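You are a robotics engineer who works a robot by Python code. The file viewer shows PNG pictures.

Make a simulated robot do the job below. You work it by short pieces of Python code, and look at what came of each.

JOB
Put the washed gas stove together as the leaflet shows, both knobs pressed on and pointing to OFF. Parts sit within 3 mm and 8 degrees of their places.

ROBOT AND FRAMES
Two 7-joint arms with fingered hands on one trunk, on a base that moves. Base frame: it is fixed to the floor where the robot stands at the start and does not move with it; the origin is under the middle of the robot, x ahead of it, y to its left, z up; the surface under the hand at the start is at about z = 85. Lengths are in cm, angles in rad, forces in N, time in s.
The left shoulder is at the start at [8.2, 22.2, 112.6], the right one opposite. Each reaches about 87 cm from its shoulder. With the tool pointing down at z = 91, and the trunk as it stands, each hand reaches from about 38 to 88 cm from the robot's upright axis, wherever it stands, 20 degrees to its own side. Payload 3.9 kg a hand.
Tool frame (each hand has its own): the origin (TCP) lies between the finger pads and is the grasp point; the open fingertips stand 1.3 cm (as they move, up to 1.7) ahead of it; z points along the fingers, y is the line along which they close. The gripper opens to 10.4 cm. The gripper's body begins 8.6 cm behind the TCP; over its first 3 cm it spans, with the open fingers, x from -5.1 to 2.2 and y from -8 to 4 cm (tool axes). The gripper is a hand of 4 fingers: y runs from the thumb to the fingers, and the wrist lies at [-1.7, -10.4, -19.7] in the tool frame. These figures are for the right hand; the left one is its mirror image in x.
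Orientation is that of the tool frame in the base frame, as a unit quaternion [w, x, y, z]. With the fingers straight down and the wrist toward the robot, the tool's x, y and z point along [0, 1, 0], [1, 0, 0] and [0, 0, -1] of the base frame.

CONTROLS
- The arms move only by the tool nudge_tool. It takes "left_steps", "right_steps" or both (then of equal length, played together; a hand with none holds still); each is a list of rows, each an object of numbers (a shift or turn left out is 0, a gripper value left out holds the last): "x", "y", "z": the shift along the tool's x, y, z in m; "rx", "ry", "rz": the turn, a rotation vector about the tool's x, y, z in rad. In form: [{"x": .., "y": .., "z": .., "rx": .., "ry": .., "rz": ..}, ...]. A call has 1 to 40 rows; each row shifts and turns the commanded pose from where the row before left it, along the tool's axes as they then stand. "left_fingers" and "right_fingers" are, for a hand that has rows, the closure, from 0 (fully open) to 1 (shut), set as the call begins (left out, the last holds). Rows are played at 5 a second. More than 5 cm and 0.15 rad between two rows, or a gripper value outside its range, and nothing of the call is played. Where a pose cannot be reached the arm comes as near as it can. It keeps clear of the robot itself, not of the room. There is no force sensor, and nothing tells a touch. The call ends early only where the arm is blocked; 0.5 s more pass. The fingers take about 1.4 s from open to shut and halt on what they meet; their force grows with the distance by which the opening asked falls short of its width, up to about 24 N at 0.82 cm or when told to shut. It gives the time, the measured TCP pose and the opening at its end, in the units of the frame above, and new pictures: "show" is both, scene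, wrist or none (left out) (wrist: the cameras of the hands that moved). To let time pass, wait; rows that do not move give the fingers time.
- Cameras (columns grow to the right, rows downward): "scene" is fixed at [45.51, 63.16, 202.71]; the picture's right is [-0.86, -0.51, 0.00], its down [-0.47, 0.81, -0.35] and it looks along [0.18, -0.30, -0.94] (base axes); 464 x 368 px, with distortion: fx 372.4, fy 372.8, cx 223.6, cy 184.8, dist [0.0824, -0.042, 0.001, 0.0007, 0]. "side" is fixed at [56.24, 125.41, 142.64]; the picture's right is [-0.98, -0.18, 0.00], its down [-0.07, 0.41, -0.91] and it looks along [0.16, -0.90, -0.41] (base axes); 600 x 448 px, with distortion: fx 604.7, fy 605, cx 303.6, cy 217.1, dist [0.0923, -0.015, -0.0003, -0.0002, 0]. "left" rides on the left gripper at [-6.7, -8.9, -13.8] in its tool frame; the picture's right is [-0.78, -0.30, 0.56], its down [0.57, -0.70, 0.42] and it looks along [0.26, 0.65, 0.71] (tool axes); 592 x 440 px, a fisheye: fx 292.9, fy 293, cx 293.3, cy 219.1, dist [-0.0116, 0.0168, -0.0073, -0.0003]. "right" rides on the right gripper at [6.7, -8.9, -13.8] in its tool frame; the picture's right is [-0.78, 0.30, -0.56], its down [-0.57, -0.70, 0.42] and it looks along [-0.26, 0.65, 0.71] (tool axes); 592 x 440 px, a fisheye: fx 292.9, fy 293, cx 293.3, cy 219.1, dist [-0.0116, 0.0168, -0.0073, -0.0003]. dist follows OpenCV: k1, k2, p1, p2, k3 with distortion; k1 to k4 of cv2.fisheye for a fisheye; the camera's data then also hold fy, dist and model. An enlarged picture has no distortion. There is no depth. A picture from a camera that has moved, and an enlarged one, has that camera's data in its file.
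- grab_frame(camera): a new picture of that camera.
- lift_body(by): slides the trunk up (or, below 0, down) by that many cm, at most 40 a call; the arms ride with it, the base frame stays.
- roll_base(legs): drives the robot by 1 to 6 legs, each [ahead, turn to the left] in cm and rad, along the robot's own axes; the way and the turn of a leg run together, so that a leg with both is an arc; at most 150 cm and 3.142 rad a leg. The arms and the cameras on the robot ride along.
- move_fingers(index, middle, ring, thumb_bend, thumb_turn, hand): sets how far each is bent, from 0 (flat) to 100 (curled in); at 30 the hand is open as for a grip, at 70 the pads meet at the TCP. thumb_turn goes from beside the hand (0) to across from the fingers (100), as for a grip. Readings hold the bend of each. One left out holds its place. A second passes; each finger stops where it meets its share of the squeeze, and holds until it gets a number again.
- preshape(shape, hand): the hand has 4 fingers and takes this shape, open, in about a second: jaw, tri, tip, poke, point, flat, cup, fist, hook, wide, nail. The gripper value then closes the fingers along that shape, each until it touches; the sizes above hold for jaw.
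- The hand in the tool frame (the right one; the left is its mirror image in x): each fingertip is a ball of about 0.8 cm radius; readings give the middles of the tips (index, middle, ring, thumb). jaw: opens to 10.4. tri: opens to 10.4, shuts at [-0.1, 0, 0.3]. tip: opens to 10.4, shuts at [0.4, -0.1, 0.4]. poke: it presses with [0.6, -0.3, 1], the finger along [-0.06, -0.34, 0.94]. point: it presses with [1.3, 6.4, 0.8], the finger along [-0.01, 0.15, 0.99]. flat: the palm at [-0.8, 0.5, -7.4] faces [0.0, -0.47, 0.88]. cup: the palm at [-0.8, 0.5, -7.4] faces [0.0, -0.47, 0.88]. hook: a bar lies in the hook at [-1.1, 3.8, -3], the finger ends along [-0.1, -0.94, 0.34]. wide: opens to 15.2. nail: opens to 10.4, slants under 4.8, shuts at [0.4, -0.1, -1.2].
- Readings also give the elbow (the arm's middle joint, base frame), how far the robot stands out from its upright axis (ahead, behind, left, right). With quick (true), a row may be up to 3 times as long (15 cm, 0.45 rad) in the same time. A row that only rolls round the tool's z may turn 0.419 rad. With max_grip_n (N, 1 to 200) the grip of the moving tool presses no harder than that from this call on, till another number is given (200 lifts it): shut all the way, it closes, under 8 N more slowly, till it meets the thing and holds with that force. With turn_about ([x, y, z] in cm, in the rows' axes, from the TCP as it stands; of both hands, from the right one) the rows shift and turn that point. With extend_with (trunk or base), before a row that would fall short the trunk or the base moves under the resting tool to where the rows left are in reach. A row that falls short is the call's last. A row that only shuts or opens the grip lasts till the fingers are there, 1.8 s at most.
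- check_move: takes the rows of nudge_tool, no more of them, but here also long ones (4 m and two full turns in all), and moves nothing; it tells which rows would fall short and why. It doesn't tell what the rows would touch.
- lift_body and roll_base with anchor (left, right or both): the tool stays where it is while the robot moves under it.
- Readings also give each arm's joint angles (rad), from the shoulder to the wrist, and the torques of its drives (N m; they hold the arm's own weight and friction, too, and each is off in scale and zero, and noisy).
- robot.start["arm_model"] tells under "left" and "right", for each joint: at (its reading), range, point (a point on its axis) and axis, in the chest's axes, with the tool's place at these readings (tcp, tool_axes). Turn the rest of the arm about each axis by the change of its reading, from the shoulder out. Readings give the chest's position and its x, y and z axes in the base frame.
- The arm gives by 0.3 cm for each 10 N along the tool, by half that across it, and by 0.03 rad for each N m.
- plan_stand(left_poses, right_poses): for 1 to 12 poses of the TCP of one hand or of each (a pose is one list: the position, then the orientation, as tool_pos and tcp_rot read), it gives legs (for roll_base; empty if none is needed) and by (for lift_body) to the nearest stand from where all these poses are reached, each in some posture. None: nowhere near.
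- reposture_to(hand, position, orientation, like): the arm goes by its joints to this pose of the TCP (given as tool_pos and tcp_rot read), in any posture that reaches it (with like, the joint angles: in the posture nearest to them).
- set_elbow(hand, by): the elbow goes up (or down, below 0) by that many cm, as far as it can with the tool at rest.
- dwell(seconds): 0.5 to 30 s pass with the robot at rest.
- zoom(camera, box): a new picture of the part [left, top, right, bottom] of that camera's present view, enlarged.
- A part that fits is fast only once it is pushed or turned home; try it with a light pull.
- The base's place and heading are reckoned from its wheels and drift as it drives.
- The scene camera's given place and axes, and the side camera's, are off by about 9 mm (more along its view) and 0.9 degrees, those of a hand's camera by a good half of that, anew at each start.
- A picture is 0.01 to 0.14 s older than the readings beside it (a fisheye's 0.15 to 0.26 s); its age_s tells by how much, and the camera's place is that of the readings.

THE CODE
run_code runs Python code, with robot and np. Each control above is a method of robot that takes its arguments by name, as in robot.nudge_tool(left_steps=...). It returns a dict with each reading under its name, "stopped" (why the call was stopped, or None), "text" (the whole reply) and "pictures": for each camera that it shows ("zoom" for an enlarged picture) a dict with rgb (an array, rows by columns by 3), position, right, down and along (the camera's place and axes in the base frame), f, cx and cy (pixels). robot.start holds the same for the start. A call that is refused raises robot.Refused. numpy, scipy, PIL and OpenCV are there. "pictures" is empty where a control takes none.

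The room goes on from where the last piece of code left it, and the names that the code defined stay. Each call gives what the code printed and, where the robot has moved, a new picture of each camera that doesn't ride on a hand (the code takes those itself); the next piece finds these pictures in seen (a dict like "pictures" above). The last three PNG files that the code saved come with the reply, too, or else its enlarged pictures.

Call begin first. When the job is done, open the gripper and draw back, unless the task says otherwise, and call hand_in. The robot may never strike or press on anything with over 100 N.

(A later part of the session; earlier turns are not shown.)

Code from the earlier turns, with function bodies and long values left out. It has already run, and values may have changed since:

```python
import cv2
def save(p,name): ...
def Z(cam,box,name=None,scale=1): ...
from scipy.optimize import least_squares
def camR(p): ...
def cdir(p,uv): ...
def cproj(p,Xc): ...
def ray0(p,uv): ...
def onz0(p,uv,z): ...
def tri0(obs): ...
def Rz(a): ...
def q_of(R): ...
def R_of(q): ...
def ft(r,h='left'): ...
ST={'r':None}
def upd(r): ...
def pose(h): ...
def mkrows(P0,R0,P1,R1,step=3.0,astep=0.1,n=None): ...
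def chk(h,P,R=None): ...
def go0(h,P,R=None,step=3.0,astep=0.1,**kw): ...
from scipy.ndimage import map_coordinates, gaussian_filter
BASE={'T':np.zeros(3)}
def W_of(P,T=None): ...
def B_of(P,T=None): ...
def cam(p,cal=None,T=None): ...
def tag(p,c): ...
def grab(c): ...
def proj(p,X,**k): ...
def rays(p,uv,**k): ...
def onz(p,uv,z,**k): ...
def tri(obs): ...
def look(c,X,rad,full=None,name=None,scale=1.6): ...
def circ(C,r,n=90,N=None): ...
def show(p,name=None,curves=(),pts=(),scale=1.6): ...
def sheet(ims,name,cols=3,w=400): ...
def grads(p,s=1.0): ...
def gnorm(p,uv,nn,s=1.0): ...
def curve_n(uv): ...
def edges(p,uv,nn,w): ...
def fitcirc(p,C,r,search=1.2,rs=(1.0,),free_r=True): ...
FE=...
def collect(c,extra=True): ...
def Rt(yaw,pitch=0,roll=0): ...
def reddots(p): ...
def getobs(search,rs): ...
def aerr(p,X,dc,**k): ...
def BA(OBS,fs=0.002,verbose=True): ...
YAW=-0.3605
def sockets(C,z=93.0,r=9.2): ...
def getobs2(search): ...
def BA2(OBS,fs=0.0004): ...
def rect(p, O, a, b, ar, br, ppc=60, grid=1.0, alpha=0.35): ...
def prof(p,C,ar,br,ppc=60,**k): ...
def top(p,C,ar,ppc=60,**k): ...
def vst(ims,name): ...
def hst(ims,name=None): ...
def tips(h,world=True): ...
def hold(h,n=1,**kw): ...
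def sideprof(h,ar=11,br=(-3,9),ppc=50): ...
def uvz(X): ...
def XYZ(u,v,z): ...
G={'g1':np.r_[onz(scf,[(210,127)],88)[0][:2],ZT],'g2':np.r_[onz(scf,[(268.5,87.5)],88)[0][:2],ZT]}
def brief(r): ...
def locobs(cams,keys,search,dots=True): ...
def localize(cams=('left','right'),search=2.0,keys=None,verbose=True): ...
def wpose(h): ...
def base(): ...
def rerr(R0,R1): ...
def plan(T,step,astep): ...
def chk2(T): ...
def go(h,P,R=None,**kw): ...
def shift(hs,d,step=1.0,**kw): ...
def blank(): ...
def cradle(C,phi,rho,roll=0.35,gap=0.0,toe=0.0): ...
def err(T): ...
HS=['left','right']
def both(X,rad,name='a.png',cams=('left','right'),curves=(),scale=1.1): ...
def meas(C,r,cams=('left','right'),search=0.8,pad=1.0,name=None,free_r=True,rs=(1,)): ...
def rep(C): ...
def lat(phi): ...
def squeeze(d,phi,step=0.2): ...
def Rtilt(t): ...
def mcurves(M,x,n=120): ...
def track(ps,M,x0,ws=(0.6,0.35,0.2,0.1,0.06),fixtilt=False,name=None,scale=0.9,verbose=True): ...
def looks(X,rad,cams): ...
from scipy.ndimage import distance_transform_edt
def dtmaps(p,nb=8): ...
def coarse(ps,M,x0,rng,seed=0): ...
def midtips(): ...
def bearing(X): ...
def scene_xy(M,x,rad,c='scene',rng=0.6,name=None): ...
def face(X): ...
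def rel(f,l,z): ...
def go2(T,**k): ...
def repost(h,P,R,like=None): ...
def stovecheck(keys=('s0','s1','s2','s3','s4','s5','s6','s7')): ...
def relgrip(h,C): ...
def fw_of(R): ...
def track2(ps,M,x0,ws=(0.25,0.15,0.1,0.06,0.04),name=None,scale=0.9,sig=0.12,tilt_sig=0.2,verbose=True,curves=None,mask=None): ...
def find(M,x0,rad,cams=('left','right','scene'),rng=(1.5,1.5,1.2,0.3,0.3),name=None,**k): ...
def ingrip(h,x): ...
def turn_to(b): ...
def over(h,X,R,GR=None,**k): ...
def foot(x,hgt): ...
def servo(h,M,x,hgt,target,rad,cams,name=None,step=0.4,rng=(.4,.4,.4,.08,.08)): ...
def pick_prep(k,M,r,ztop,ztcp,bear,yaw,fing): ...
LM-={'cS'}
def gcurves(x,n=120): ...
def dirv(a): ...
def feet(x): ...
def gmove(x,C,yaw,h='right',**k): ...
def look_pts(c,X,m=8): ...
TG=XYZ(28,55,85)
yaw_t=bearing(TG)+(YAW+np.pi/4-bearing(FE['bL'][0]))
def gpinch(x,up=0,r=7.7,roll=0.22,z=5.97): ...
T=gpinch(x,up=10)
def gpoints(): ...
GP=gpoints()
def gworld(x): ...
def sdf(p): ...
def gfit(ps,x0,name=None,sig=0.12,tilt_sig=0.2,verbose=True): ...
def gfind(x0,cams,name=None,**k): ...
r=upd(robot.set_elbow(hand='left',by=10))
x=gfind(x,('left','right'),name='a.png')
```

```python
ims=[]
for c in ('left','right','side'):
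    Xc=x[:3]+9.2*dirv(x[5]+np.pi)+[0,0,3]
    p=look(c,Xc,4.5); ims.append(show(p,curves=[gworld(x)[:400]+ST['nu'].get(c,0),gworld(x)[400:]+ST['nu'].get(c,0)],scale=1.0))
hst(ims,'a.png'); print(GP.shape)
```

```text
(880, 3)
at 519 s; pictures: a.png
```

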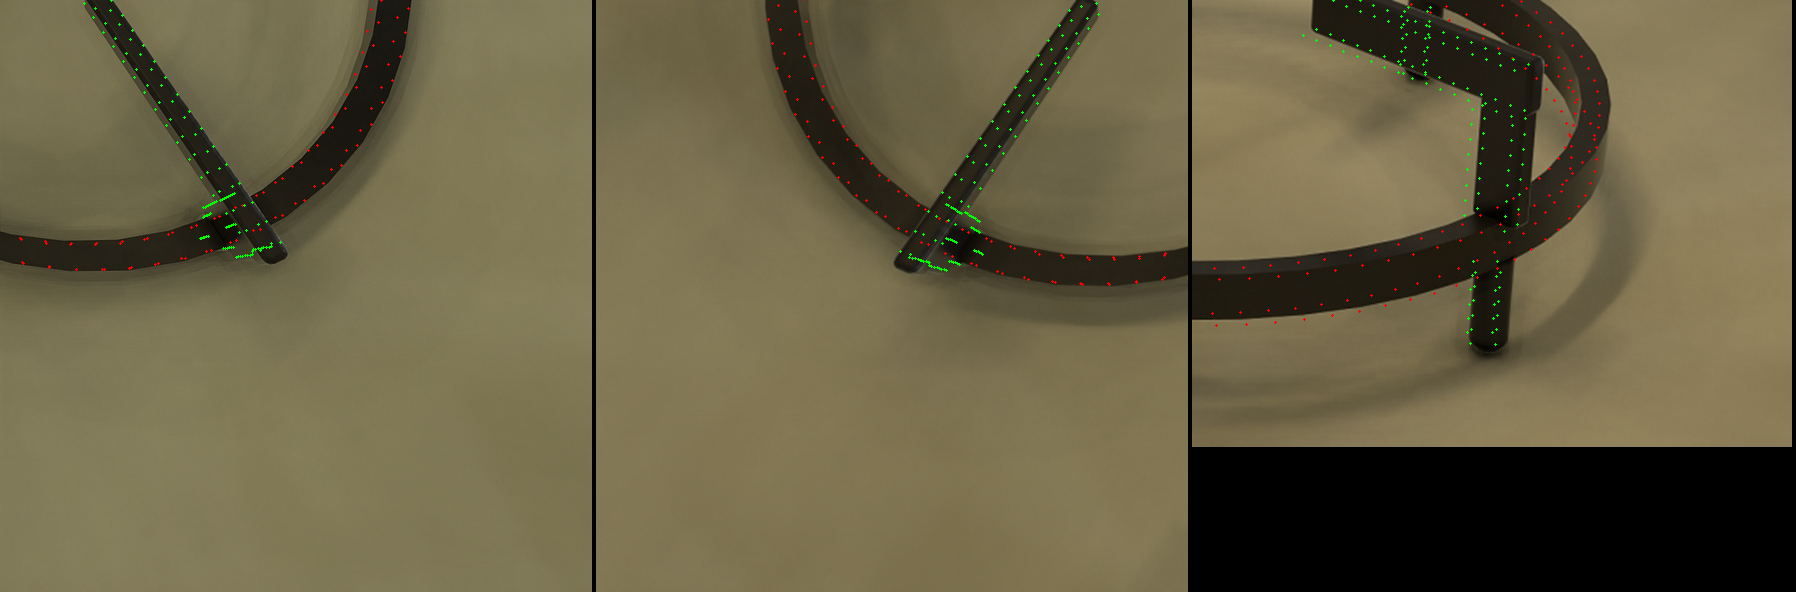

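```python
x[2]=85; x[3:5]=0
go2(gpinch(x,up=2),step=1.5)
y=gfind(x,('left','right'))
x=np.r_[y[:2],85,0,0,y[5]]
go2(gpinch(x),step=0.6,tol=0.1)
y=gfind(x,('left','right'))
for h in HS: print(h,((tips(h)[[0,1,3]]-y[:3]-ST['nu'][h])@Rz(y[5])).round(2).tolist(),ST['r'][h+'_elbow'])
def close2(v,n=4,**k): return upd(robot.nudge_tool(left_steps=[dict(x=0)]*n,right_steps=[dict(x=0)]*n,left_fingers=v,right_fingers=v,**k))
hst([grab('left')['rgb'],grab('right')['rgb']],'b.png')
```

```text
go {'left': ([0.03, -0.01, 0.06], 0.01), 'right': ([-0.22, -0.01, -0.01], 0.005)}
gfit [61.7   6.87 85.09] tilt [0.1 0. ] yaw -17.0 inside [0.98 0.98] {'left': [0.13, -0.05, 0.04], 'right': [-0.13, 0.05, -0.04]}
go {'left': ([-0.02, -0.06, -0.02], 0.01), 'right': ([0.05, 0.03, 0.01], 0.003)}
gfit [61.54  6.95 85.  ] tilt [0.1 0. ] yaw -17.0 inside [0.98 0.98] {'left': [0.06, -0.0, -0.01], 'right': [-0.06, 0.0, 0.01]}
left [[3.3, 6.58, 6.11], [3.31, 8.62, 5.64], [-3.14, 7.62, 5.93]] [62.89, 58.39, 117.76]
right [[3.35, -6.61, 6.06], [3.39, -8.63, 5.59], [-2.95, -7.49, 5.99]] [17.31, -2.34, 130.36]
at 523 s; pictures: scene, side, b.png
```

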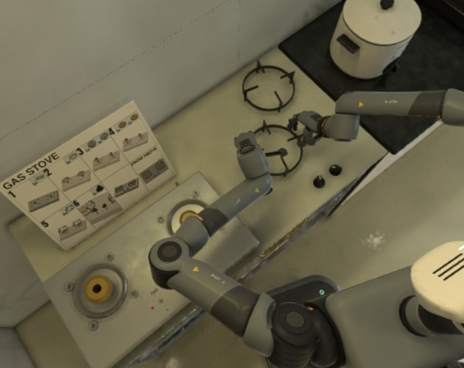

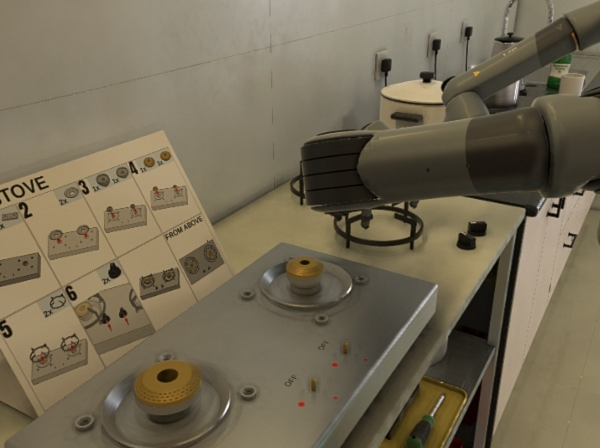

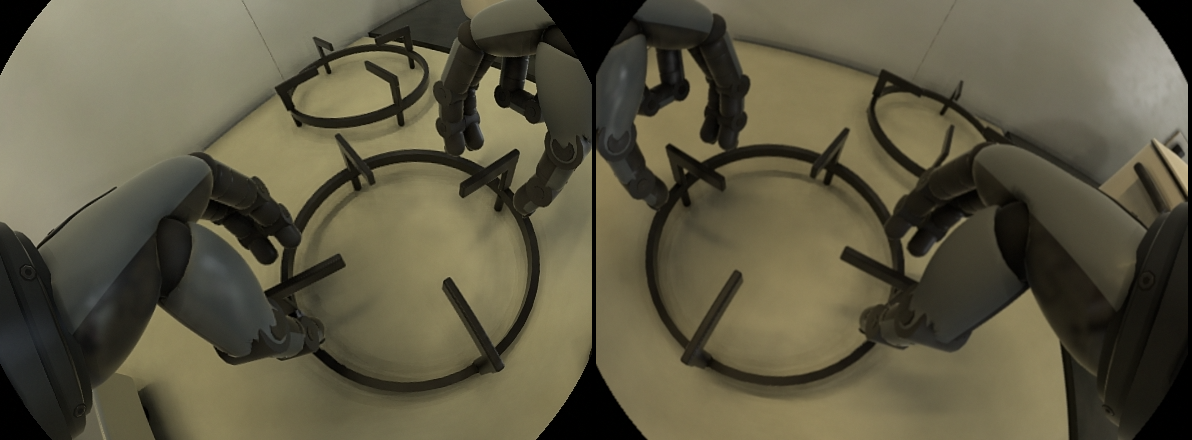

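```python
shift(HS,[0,0,0.12]); close2(0.8,3); close2(1.0,7,max_grip_n=15)
for h in HS: print(ft(ST['r'],h))
x=gfind(y,('left','right'))
upd(robot.lift_body(by=2.5))
for h in HS: print(ft(ST['r'],h))
x=gfind(x+[0,0,2.5,0,0,0],('left','right'))
upd(robot.dwell(seconds=2))
x=gfind(x,('left','right'),name='a.png'); print(feet(x)[:,2])
```

```text
([[-0.72, 0.67, 0.51], [1.11, 0.65, 0.27], [3.02, -0.62, -6.27], [-0.01, -0.9, 0.31]], [69.0, 70.0, 100.0, 69.0, 100.0], 0.0)
([[0.7, 0.83, 0.46], [-1.08, 0.84, 0.42], [-3.0, -0.44, -6.38], [0.0, -0.91, 0.26]], [70.0, 70.0, 100.0, 70.0, 100.0], 0.02)
gfit [61.58  6.95 85.01] tilt [0.1 0.1] yaw -17.0 inside [0.94 0.98] {'left': [0.05, 0.08, -0.02], 'right': [-0.05, -0.08, 0.02]}
([[-0.72, 0.67, 0.51], [1.11, 0.65, 0.27], [3.03, -0.55, -6.48], [-0.01, -0.9, 0.31]], [69.0, 70.0, 100.0, 69.0, 100.0], 0.0)
([[0.7, 0.83, 0.46], [-1.08, 0.84, 0.42], [-3.0, -0.44, -6.38], [0.0, -0.91, 0.26]], [70.0, 70.0, 100.0, 70.0, 100.0], 0.02)
gfit [61.52  6.96 87.37] tilt [1.5 1.8] yaw -17.0 inside [0.98 0.95] {'left': [0.02, 0.05, -0.0], 'right': [-0.02, -0.05, 0.0]}
gfit [61.51  7.   87.44] tilt [1.4 1.6] yaw -16.9 inside [0.95 0.96] {'left': [0.01, -0.04, 0.12], 'right': [-0.01, 0.04, -0.12]}
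[87.1  87.46 87.77 87.41]
at 531 s; pictures: scene, side, a.png
```

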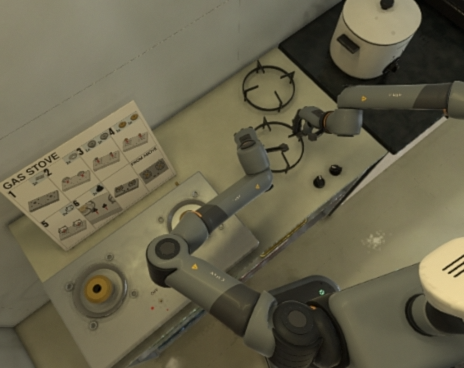

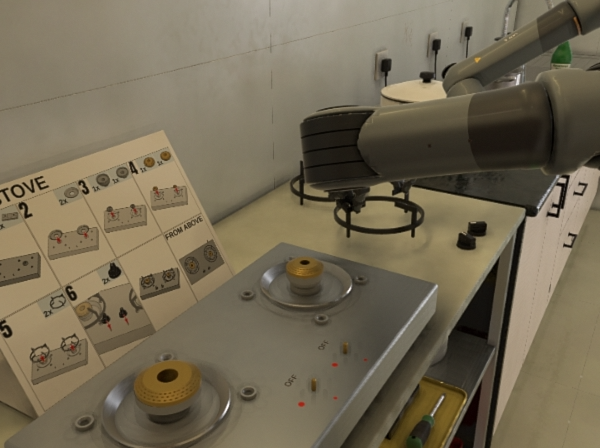

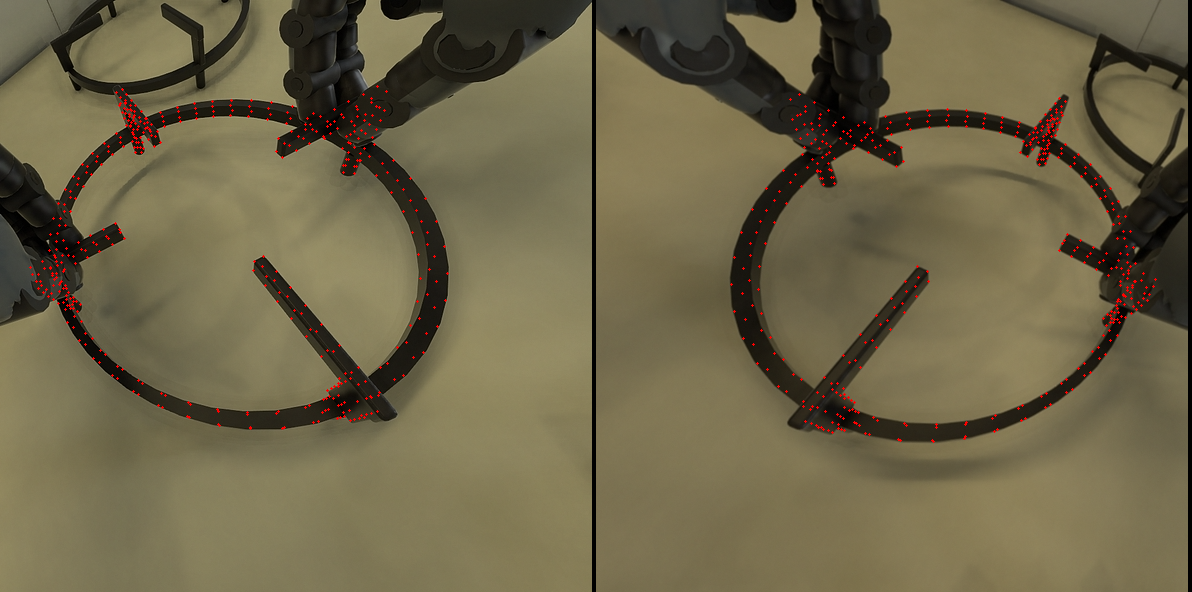

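```python
def midtcp(): return (wpose('left')[0]+wpose('right')[0])/2
def carry_turn(x,da):
    off=x[:3]-midtcp(); a0=base()[1]
    r=upd(robot.roll_base(legs=[[0,float(da)]])); print(brief(r)); d=base()[1]-a0
    return Rz(d)@off,(Rz(d)@np.r_[x[3:5],0])[:2],x[5]+d
def gservo(x,C,yaw,level=True,step=0.4,gain=1.0):
    # move both hands rigidly so that the support goes from x to (C, level, yaw)
    N=Rtilt(x[3:5])@Rz(x[5]); N2=Rz(yaw) if level else Rtilt(x[3:5])@Rz(yaw); dR=N2@N.T; T={}
    for h in HS:
        P,R=wpose(h); T[h]=(np.array(C)+dR@(P-x[:3]),dR@R if rerr(dR,np.eye(3))>0.012 else R)
    rows,n=plan(T,step,0.02); 
    for i in range(0,n,38): r=upd(robot.nudge_tool(**{k:v[i:i+38]+[dict(x=0)] for k,v in rows.items()}))
    b=brief(r)
    if len(b)>1: print(b)
    upd(robot.dwell(seconds=0.5))
    return np.r_[C,(0,0) if level else x[3:5],yaw]
off=x[:3]-midtcp()
upd(robot.lift_body(by=13.5)); x[:3]=midtcp()+off
B=FE['bL'][0]
off,tl,yw=carry_turn(x,bearing(B)-bearing(x))
O=localize(search=1.5,verbose=False)
x=gfind(np.r_[midtcp()+off,tl,yw],('left','right'))
YG=YAW+np.pi/4
x=gservo(x,np.r_[B[:2],100.5],YG,step=0.6)
x=gfind(x,('left','right','scene'),name='a.png'); print(x[:2]-B[:2]); print(ST['r']['left_elbow'],ST['r']['right_elbow'])
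```

```text
['robot x, y, heading: [13.56, 46.46, 0.387]']
T [-0.1239, 0.7791, -0.0173] shift [ 0.28 -0.46] n 11 med err 0.124
gfit [ 72.15  68.67 100.9 ] tilt [-0.8  2.9] yaw 43.8 inside [0.98 0.97] {'left': [0.07, 0.02, 0.09], 'right': [-0.07, -0.02, -0.09]}
gfit [ 81.65  73.03 100.57] tilt [-0.1  0.6] yaw 45.2 inside [0.98 0.98 0.81] {'left': [0.18, -0.02, 0.08], 'right': [-0.07, -0.05, -0.0]}
[-0.11 -0.01]
[31.74, 92.02, 132.73] [59.37, 30.58, 140.54]
at 541 s; pictures: scene, side, a.png
```

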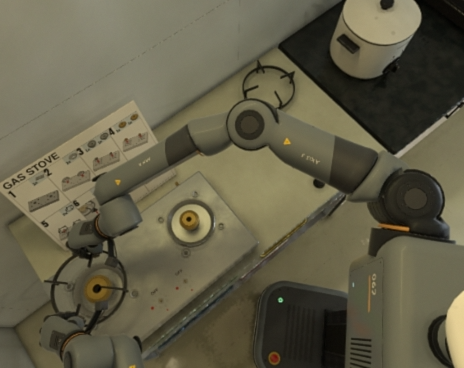

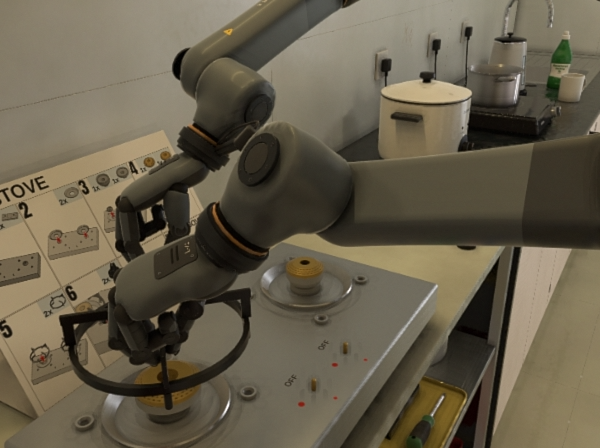

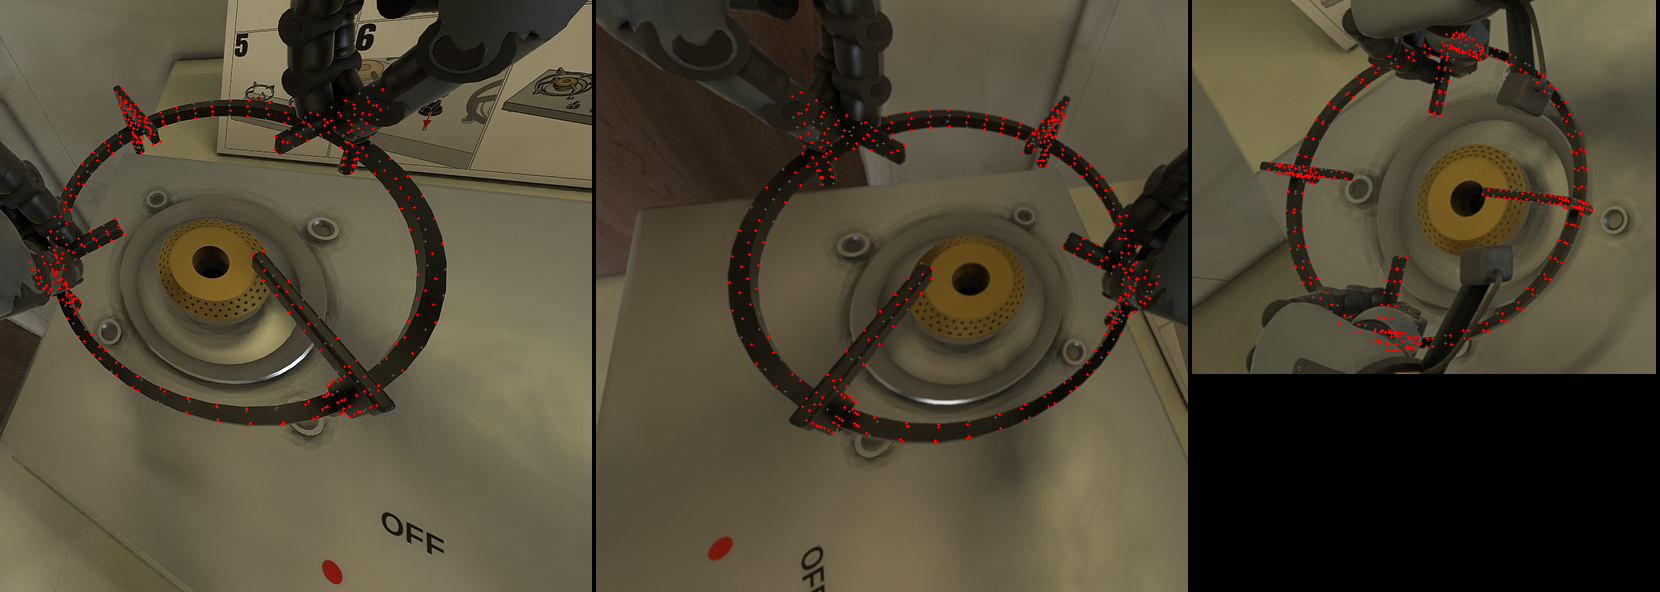

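```python
def feet_err(x,keys):
    F=feet(x); out=[]
    for k in keys:
        S=FE[k][0]; f=F[np.linalg.norm((F-S)[:,:2],axis=1).argmin()]; out.append((f-S).round(2).tolist())
    print('feet-sockets',out); return np.array(out)
C4=('left','right','scene','side'); SL=['s4','s5','s6','s7']; SR=['s0','s1','s2','s3']
upd(robot.lift_body(by=-6.7))
x=gfind(x-[0,0,6.7,0,0,0],C4,name='a.png'); e=feet_err(x,SL)
x=gservo(x,np.r_[B[:2],93.45],YG,level=False,step=0.3)
x=gfind(x,C4); e=feet_err(x,SL)
ims=[show(p,scale=0.8) for p in [look(c,FE[k][0]+[0,0,0.5],2.2) for c,k in (('side','s5'),('side','s7'),('left','s4'),('right','s6'))] if p is not None]; hst(ims,'b.png')
```

```text
gfit [81.67 73.   94.01] tilt [-0.6  0.4] yaw 45.2 inside [0.94 0.97 0.82 0.78] {'left': [0.07, -0.11, -0.0], 'right': [-0.03, -0.04, -0.04]}
feet-sockets [[-0.05, -0.03, 0.96], [-0.1, -0.03, 0.8], [-0.1, -0.06, 0.83], [-0.06, -0.06, 0.99]]
gfit [81.65 73.04 93.38] tilt [-0.   0.7] yaw 45.0 inside [0.97 0.97 0.81 0.77] {'left': [0.02, -0.06, -0.02], 'right': [0.01, -0.01, -0.12]}
feet-sockets [[-0.1, 0.01, 0.22], [-0.11, -0.01, 0.16], [-0.09, -0.0, 0.31], [-0.09, 0.01, 0.37]]
at 544 s; pictures: scene, side, b.png
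```

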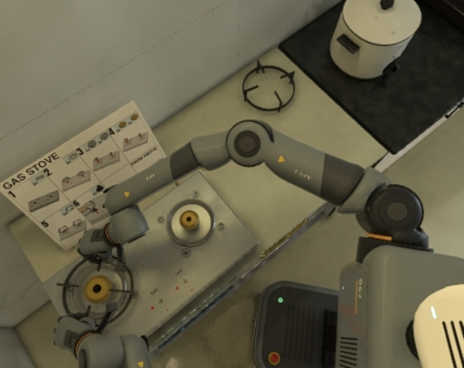

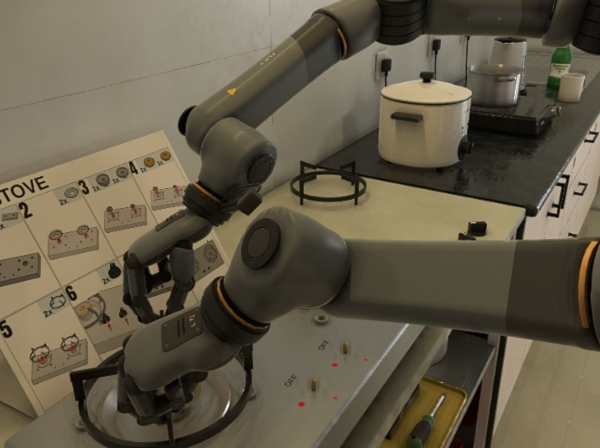

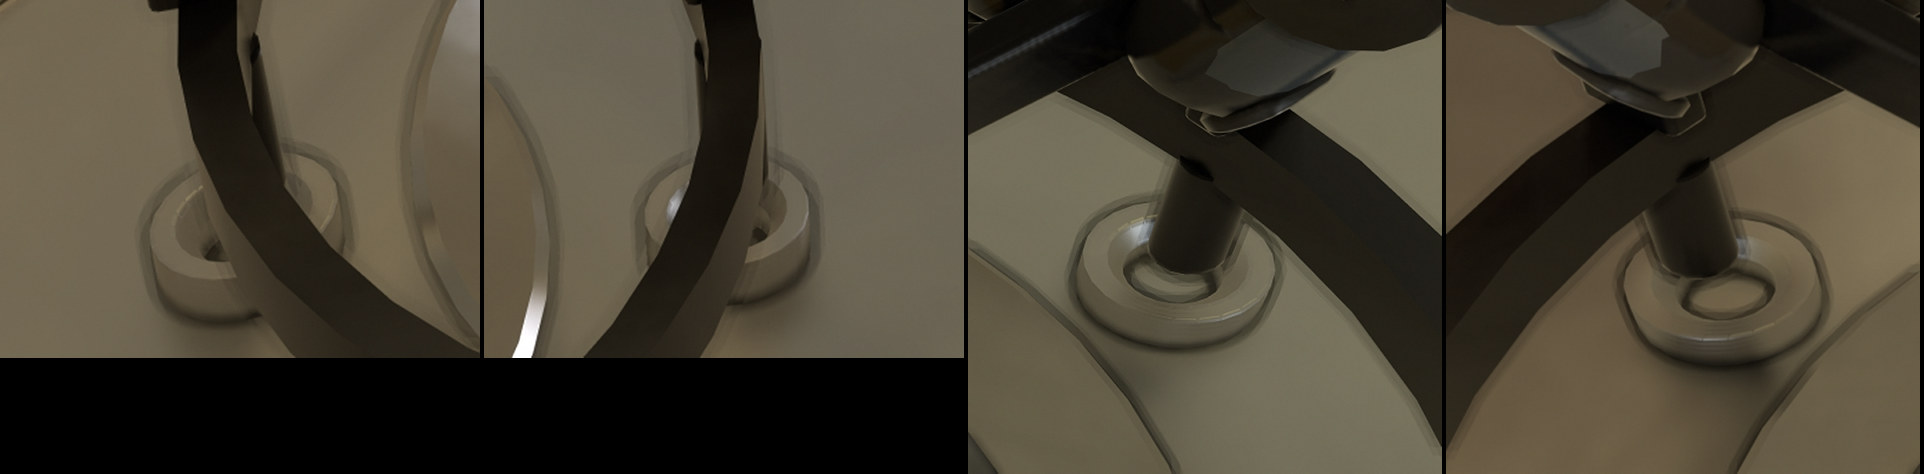

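```python
shift(HS,[0.08,0,-0.85],step=0.15); upd(robot.dwell(seconds=0.5))
x=gfind(np.r_[B[:2],92.6,0,0,YG],C4); e=feet_err(x,SL)
assert e[:,2].max()<-0.2
close2(0.6,5); shift(HS,[0,0,4],step=0.6); upd(robot.lift_body(by=8))
x=gfind(np.r_[B[:2],92.6,0,0,YG],C4,name='a.png'); e=feet_err(x,SL)
ims=[show(p,scale=0.8) for p in [look(c,FE[k][0]+[0,0,0.5],2.2) for c,k in (('side','s5'),('side','s7'),('left','s4'),('right','s6'))] if p is not None]; hst(ims,'b.png')
```

```text
gfit [81.76 72.98 92.51] tilt [-0.2  0.2] yaw 44.9 inside [0.96 0.98 0.82 0.79] {'left': [0.05, -0.06, -0.04], 'right': [-0.09, -0.03, -0.11]}
feet-sockets [[-0.01, -0.06, -0.59], [0.0, -0.08, -0.64], [0.03, -0.06, -0.61], [0.01, -0.03, -0.56]]
gfit [81.77 73.   92.49] tilt [-0.   0.1] yaw 44.5 inside [0.96 0.94 0.88 0.99] {'left': [0.18, -0.02, 0.05], 'right': [0.11, -0.07, -0.01]}
feet-sockets [[-0.04, -0.07, -0.62], [0.04, -0.12, -0.64], [0.09, -0.02, -0.62], [0.0, 0.03, -0.6]]
at 552 s; pictures: scene, side, b.png
```

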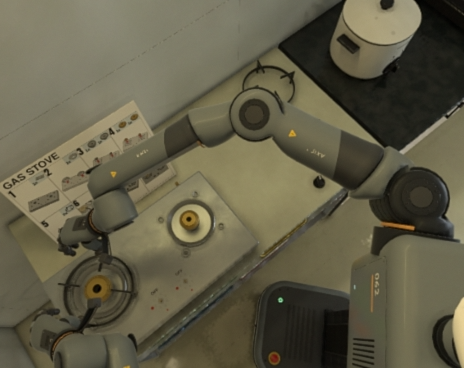

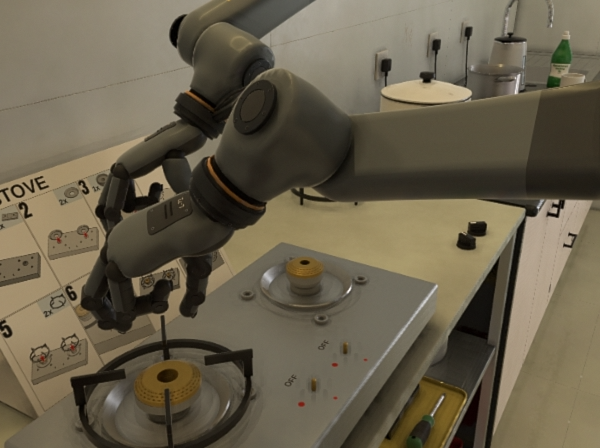

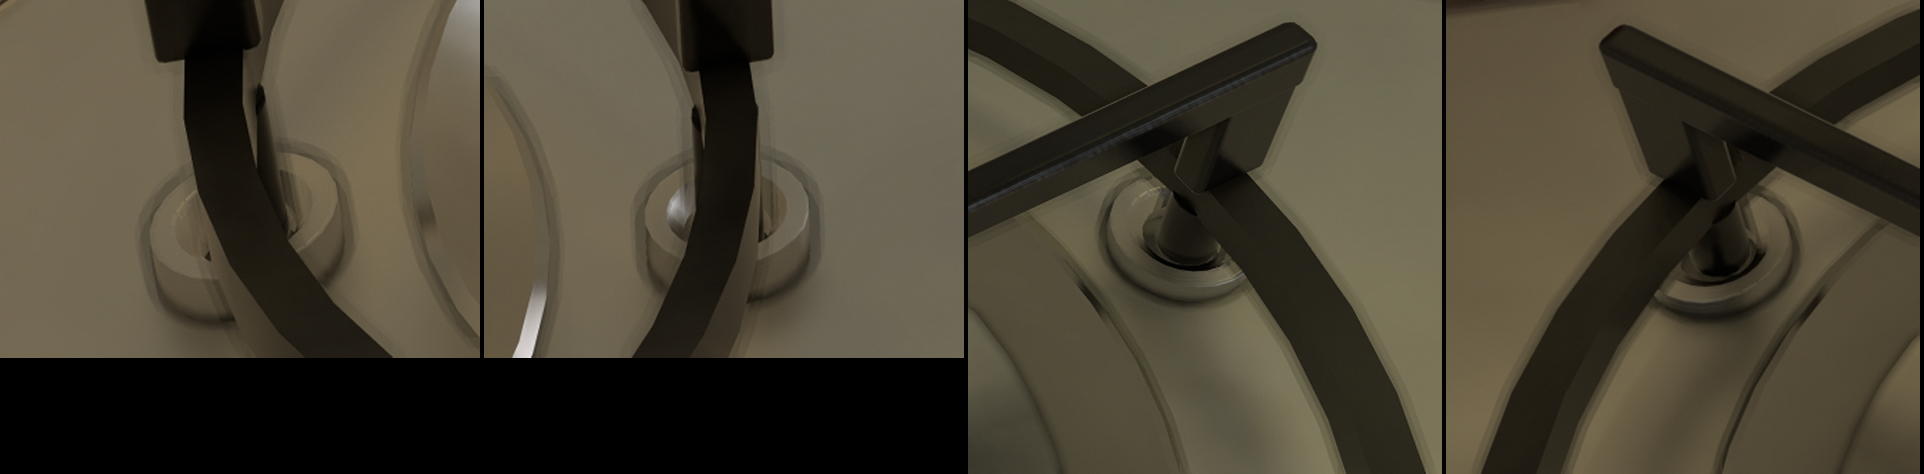

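```python
LM-=set(SL)
a=base()[1]
go2({'right':(rel(53,-20,121),Rt(a-0.1)),'left':(rel(48,25,132),Rt(a))},fix=0)
upd(robot.lift_body(by=-12)); print(ST['r']['chest position'],wpose('left')[0],wpose('right')[0],ST['r']['left_elbow'],ST['r']['right_elbow'])
r=upd(robot.roll_base(legs=[[0,float(YAW+np.pi/2-base()[1])],[-20,0],[0,float(-np.pi/2)]])); print(brief(r))
O=localize(search=2.0,verbose=False); print(uvz(base()[0]),np.degrees(base()[1]-YAW))
upd(robot.preshape(shape='jaw',hand='right'))
gx=gfind(G['g2x'],('right','side','scene'),name='a.png'); gx[2]=85; gx[3:5]=0; psi=gx[5]
Pg=gx[:3]+5.8*dirv(psi-np.pi/2)+[0,0,6.3]
print(chk2({'right':(Pg+[0,0,10],Rt(psi))}),chk2({'right':(Pg,Rt(psi))}),uvz(Pg))
```

```text
go {'right': ([-0.03, -0.19, 0.26], 0.005), 'left': ([-0.05, 0.24, 0.29], 0.01)}
[13.85, 46.33, 127.12] [ 49.86  87.92 120.41] [ 70.78  47.39 109.32] [4.27, 95.38, 138.64] [50.53, 13.37, 142.74]
['robot x, y, heading: [7.42, 27.26, -0.363]']
too few [('s2', array([0.27, 0.31, 0.  ]))]
[[28.85 -2.58  0.  ]] -1.1371948402376169
gfit [ 75.04 -13.62  85.07] tilt [0.1 0.1] yaw -14.8 inside [0.98 0.98 0.99] {'right': [0.5, 0.46, -0.0]}
['every row is in reach'] ['every row is in reach'] [[ 8.11 73.54 91.3 ]]
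at 569 s; pictures: scene, side, a.png
```

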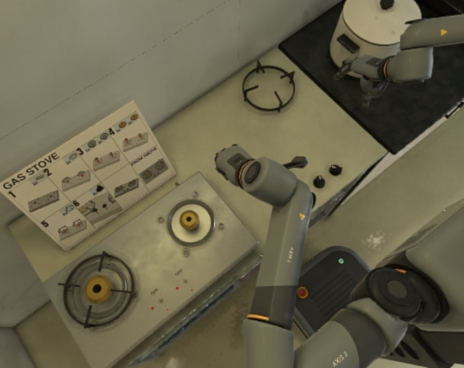

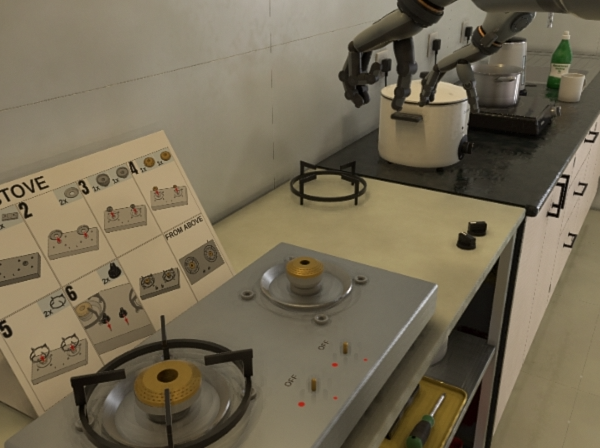

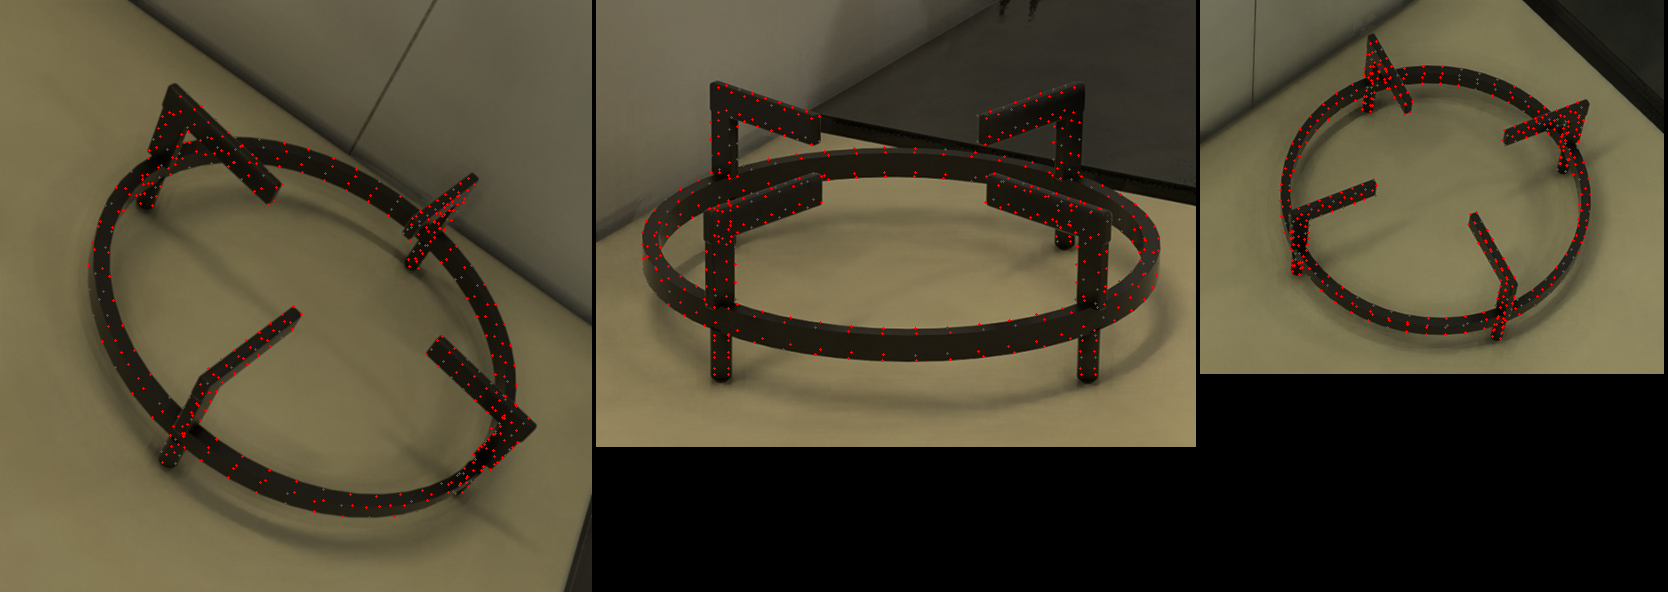

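```python
BASE['T'][:2]-=ST['nu']['right'][:2]
Rg=Rt(psi)
go('right',Pg+[0,0,9],Rg,step=2,right_fingers=0.55); print(ST['r']['right_joint angles'],ST['r']['right_elbow'],ST['r']['chest position'])
x=gfind(gx,('right','side'))
Pg=np.r_[x[:2]+ST['nu']['right'][:2],85]+5.8*dirv(psi-np.pi/2)+[0,0,6.25]
go('right',Pg,Rg,step=1.0,tol=0.1)
x=gfind(gx,('right','side')); g=ingrip('right',x)[0]; print('centre foot in tool',g)
P,R=wpose('right'); shift('right',R@(g-np.array([5.8,0,6.22])),step=0.3)
hold('right',3,right_fingers=0.8,max_grip_n=200)
hold('right',6,right_fingers=1.0); print(ft(ST['r'],'right'))
shift('right',[0,0,0.45],step=0.2)
x=gfind(gx,('right','side','scene'),name='a.png')
```

```text
go {'right': ([0.03, -0.12, -0.07], 0.004)}
[1.59, 0.71, -1.881, 0.82, -1.532, 0.749, -2.325] [31.06, -14.24, 131.55] [7.33, 27.29, 127.3]
gfit [ 75.01 -13.56  85.07] tilt [0.2 0. ] yaw -14.5 inside [0.98 0.98] {'right': [0.24, 0.04, 0.05]}
go {'right': ([0.04, 0.04, -0.08], 0.003)}
gfit [ 75.01 -13.56  85.05] tilt [0.2 0. ] yaw -14.5 inside [0.98 0.99] {'right': [0.22, 0.1, -0.11]}
centre foot in tool [ 5.76 -0.07  6.24]
([[0.7, 0.67, 0.39], [-1.13, 0.73, 0.31], [-2.95, 0.84, 0.0], [-0.12, -0.7, 0.35]], [70.0, 70.0, 70.0, 70.0, 100.0], 0.0)
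gfit [ 74.86 -13.76  85.27] tilt [-0.3  2.2] yaw -16.5 inside [1.   0.98 0.97] {'right': [0.25, 0.13, -0.05]}
at 583 s; pictures: scene, side, a.png
```

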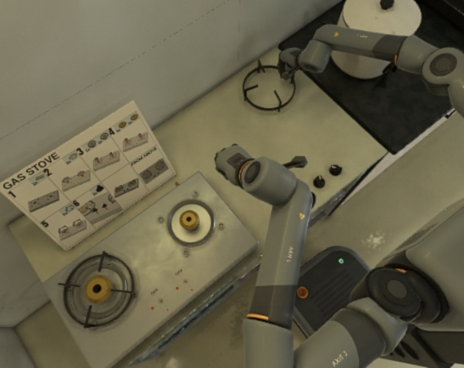

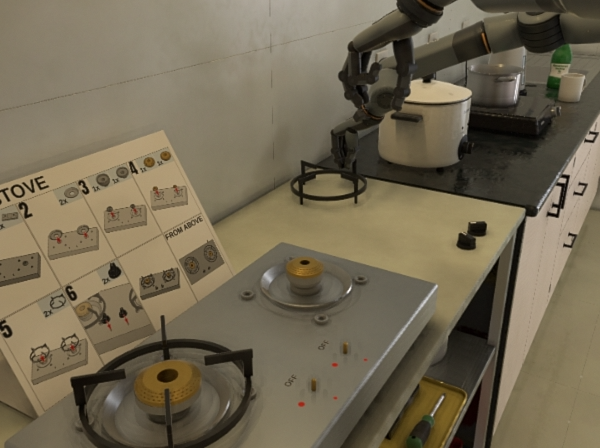

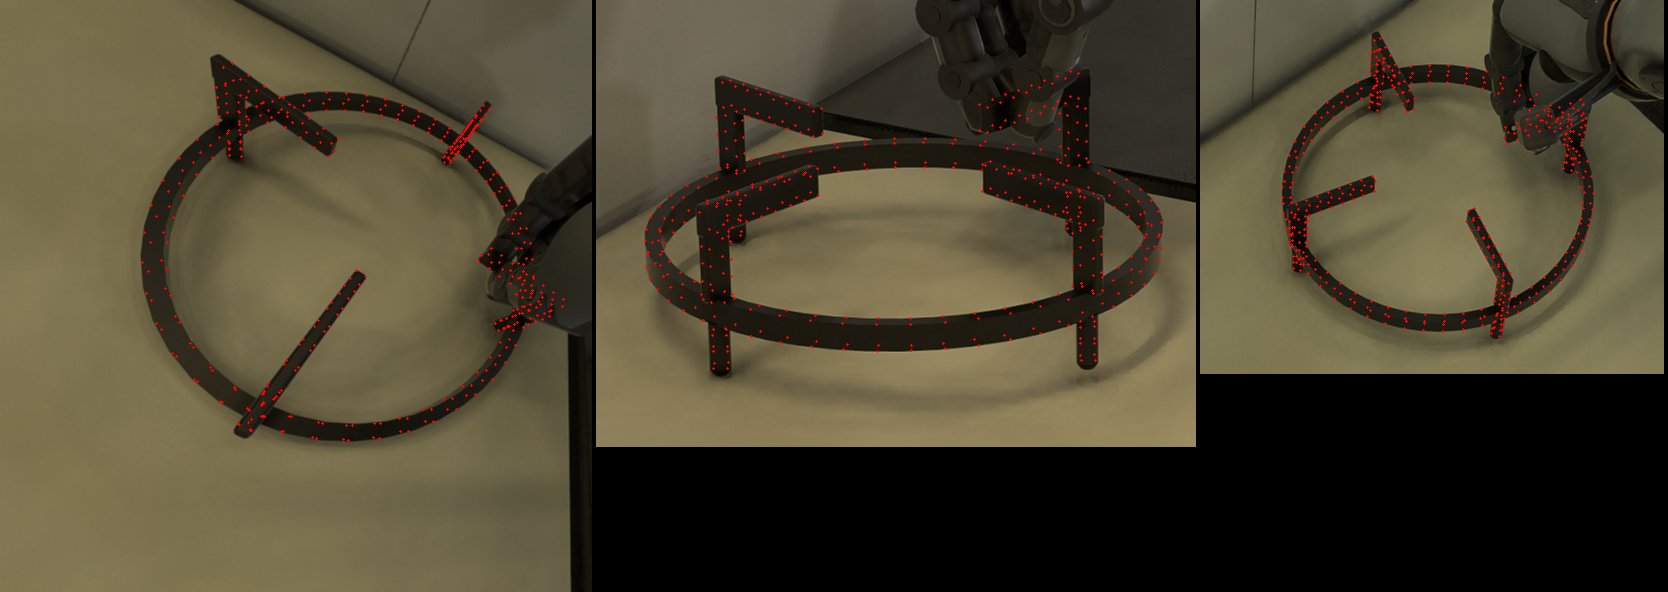

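```python
Bp=base()[0]; B=FE['bR'][0]; dist=np.linalg.norm((B-Bp)[:2]); TG=Bp+dist*dirv(YAW)+[0,0,85]; yaw_t=bearing(TG)+(YG-bearing(B)); print(uvz(TG),np.degrees(yaw_t-YAW))
x=gmove(x,(TG+x[:3])/2,(yaw_t+x[5])/2); x=gfind(x,('right','side','scene'))
x=gmove(x,TG,yaw_t)
shift('right',[0,0,-0.35],step=0.2)
hold('right',4,right_fingers=0.6); shift('right',[0,0,11],step=1.5)
x=gfind(np.r_[x[:2],85,0,0,x[5]],('right','scene','side'),name='a.png'); print(uvz(x[:3]))
BASE['T'][:2]-=ST['nu']['right'][:2]
upd(robot.preshape(shape='tri',hand='right')); close2(0.55,3)
x[2]=85; x[3:5]=0
T=gpinch(x,up=12); print(chk2(T))
```

```text
[[28.25 62.79 85.  ]] 9.748572630944011
go {'right': ([0.11, 0.16, 0.32], 0.004)}
gfit [72.38 -4.84 85.46] tilt [-2.   2.1] yaw -8.7 inside [0.96 0.99 0.94] {'right': [0.16, 0.21, -0.02]}
go {'right': ([0.01, -0.15, -0.16], 0.005)}
gfit [68.93  4.41 85.  ] tilt [ 0.1 -0.1] yaw 8.7 inside [1.   0.85 0.99] {'right': [-0.01, 0.19, -0.13]}
[[28.44 62.94 85.  ]]
['every row is in reach']
at 598 s; pictures: scene, side, a.png
```

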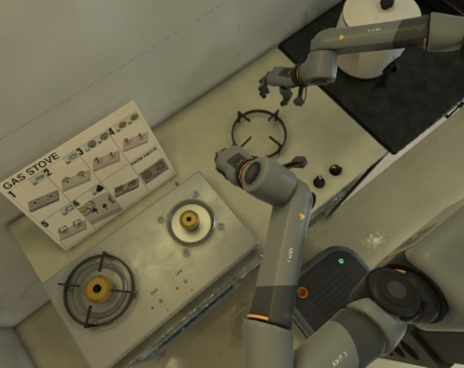

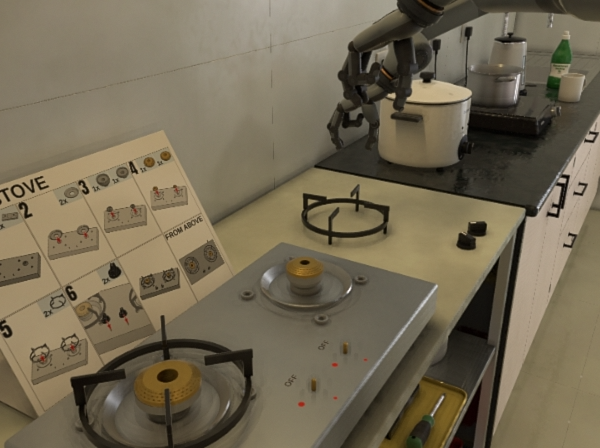

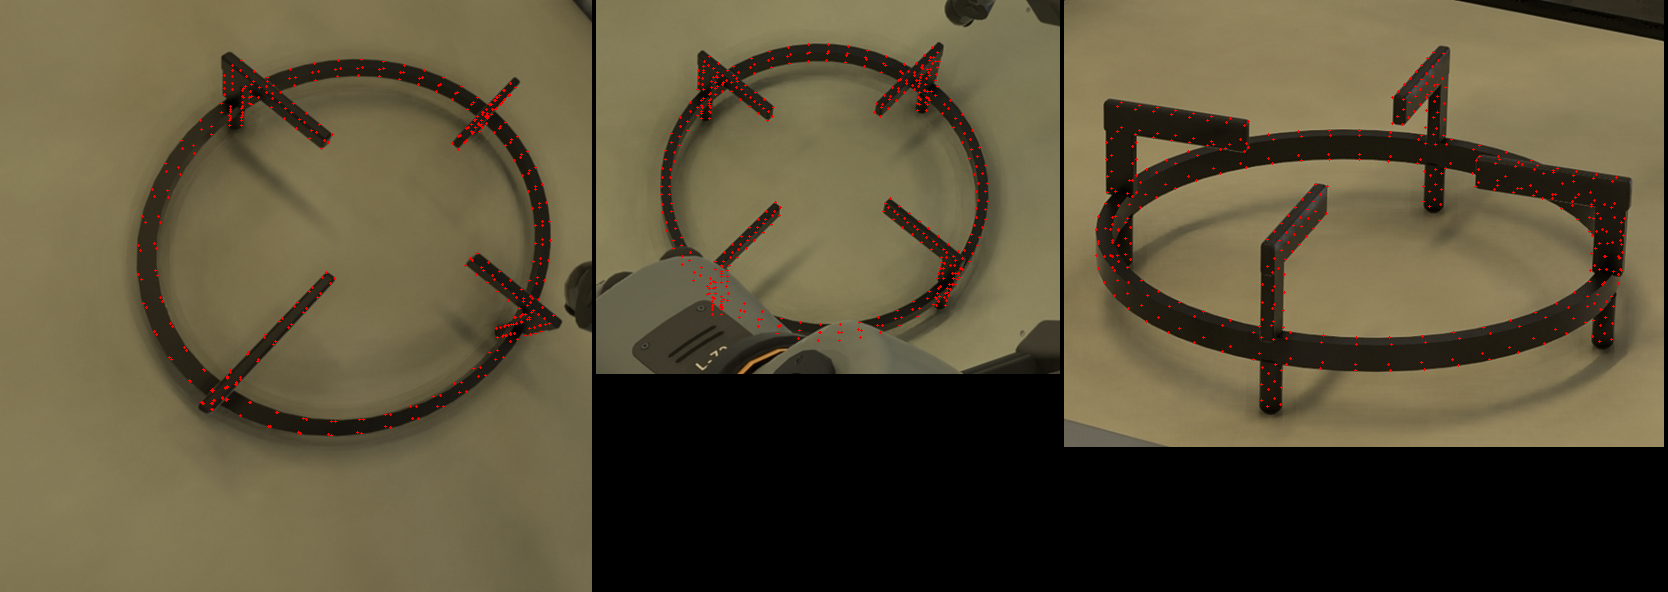

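```python
go2(T,step=2.5)
print(ST['r']['left_elbow'],ST['r']['right_elbow'],ST['r']['chest position'])
if ST['r']['left_elbow'][2]<118: upd(robot.set_elbow(hand='left',by=8))
y=gfind(x,('left','right')); x=np.r_[y[:2],85,0,0,y[5]]
go2(gpinch(x,up=2),step=1.5)
y=gfind(x,('left','right')); x=np.r_[y[:2],85,0,0,y[5]]
go2(gpinch(x,z=6.07),step=0.6,tol=0.1)
y=gfind(x,('left','right'))
for h in HS: print(h,((tips(h)[[0,1,3]]-y[:3]-ST['nu'][h])@Rz(y[5])).round(2).tolist(),ST['r'][h+'_elbow'],ST['r'][h+'_joint angles'])
hst([grab('left')['rgb'],grab('right')['rgb']],'b.png')
```

```text
go {'left': ([-0.06, -0.26, 0.11], 0.006), 'right': ([-0.16, 0.07, -0.02], 0.006)}
[50.86, 53.85, 126.21] [27.22, -17.77, 134.87] [7.38, 27.2, 127.49]
gfit [68.99  4.37 84.87] tilt [0.1 0.1] yaw 8.9 inside [0.96 0.96] {'left': [0.02, -0.08, 0.15], 'right': [-0.02, 0.08, -0.15]}
go {'left': ([-0.05, 0.03, 0.12], 0.008), 'right': ([0.11, 0.0, -0.13], 0.007)}
gfit [69.07  4.46 84.97] tilt [0. 0.] yaw 9.0 inside [0.99 0.99] {'left': [-0.02, 0.06, 0.12], 'right': [0.02, -0.06, -0.12]}
go {'left': ([0.0, 0.05, 0.04], 0.011), 'right': ([0.0, -0.12, 0.12], 0.007)}
gfit [69.06  4.4  85.08] tilt [0.  0.1] yaw 8.9 inside [0.97 1.  ] {'left': [-0.09, 0.03, 0.07], 'right': [0.09, -0.03, -0.07]}
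left [[3.15, 6.8, 6.12], [3.23, 8.8, 5.58], [-3.07, 7.88, 6.0]] [50.1, 52.75, 119.55] [1.03, 0.899, -1.422, 1.716, 0.545, -0.909, 1.679]
right [[3.15, -6.75, 6.24], [3.13, -8.76, 5.86], [-3.27, -7.76, 6.14]] [29.27, -16.12, 128.43] [1.48, 0.757, -1.874, 1.173, -1.499, 0.38, -2.435]
at 606 s; pictures: scene, side, b.png
```

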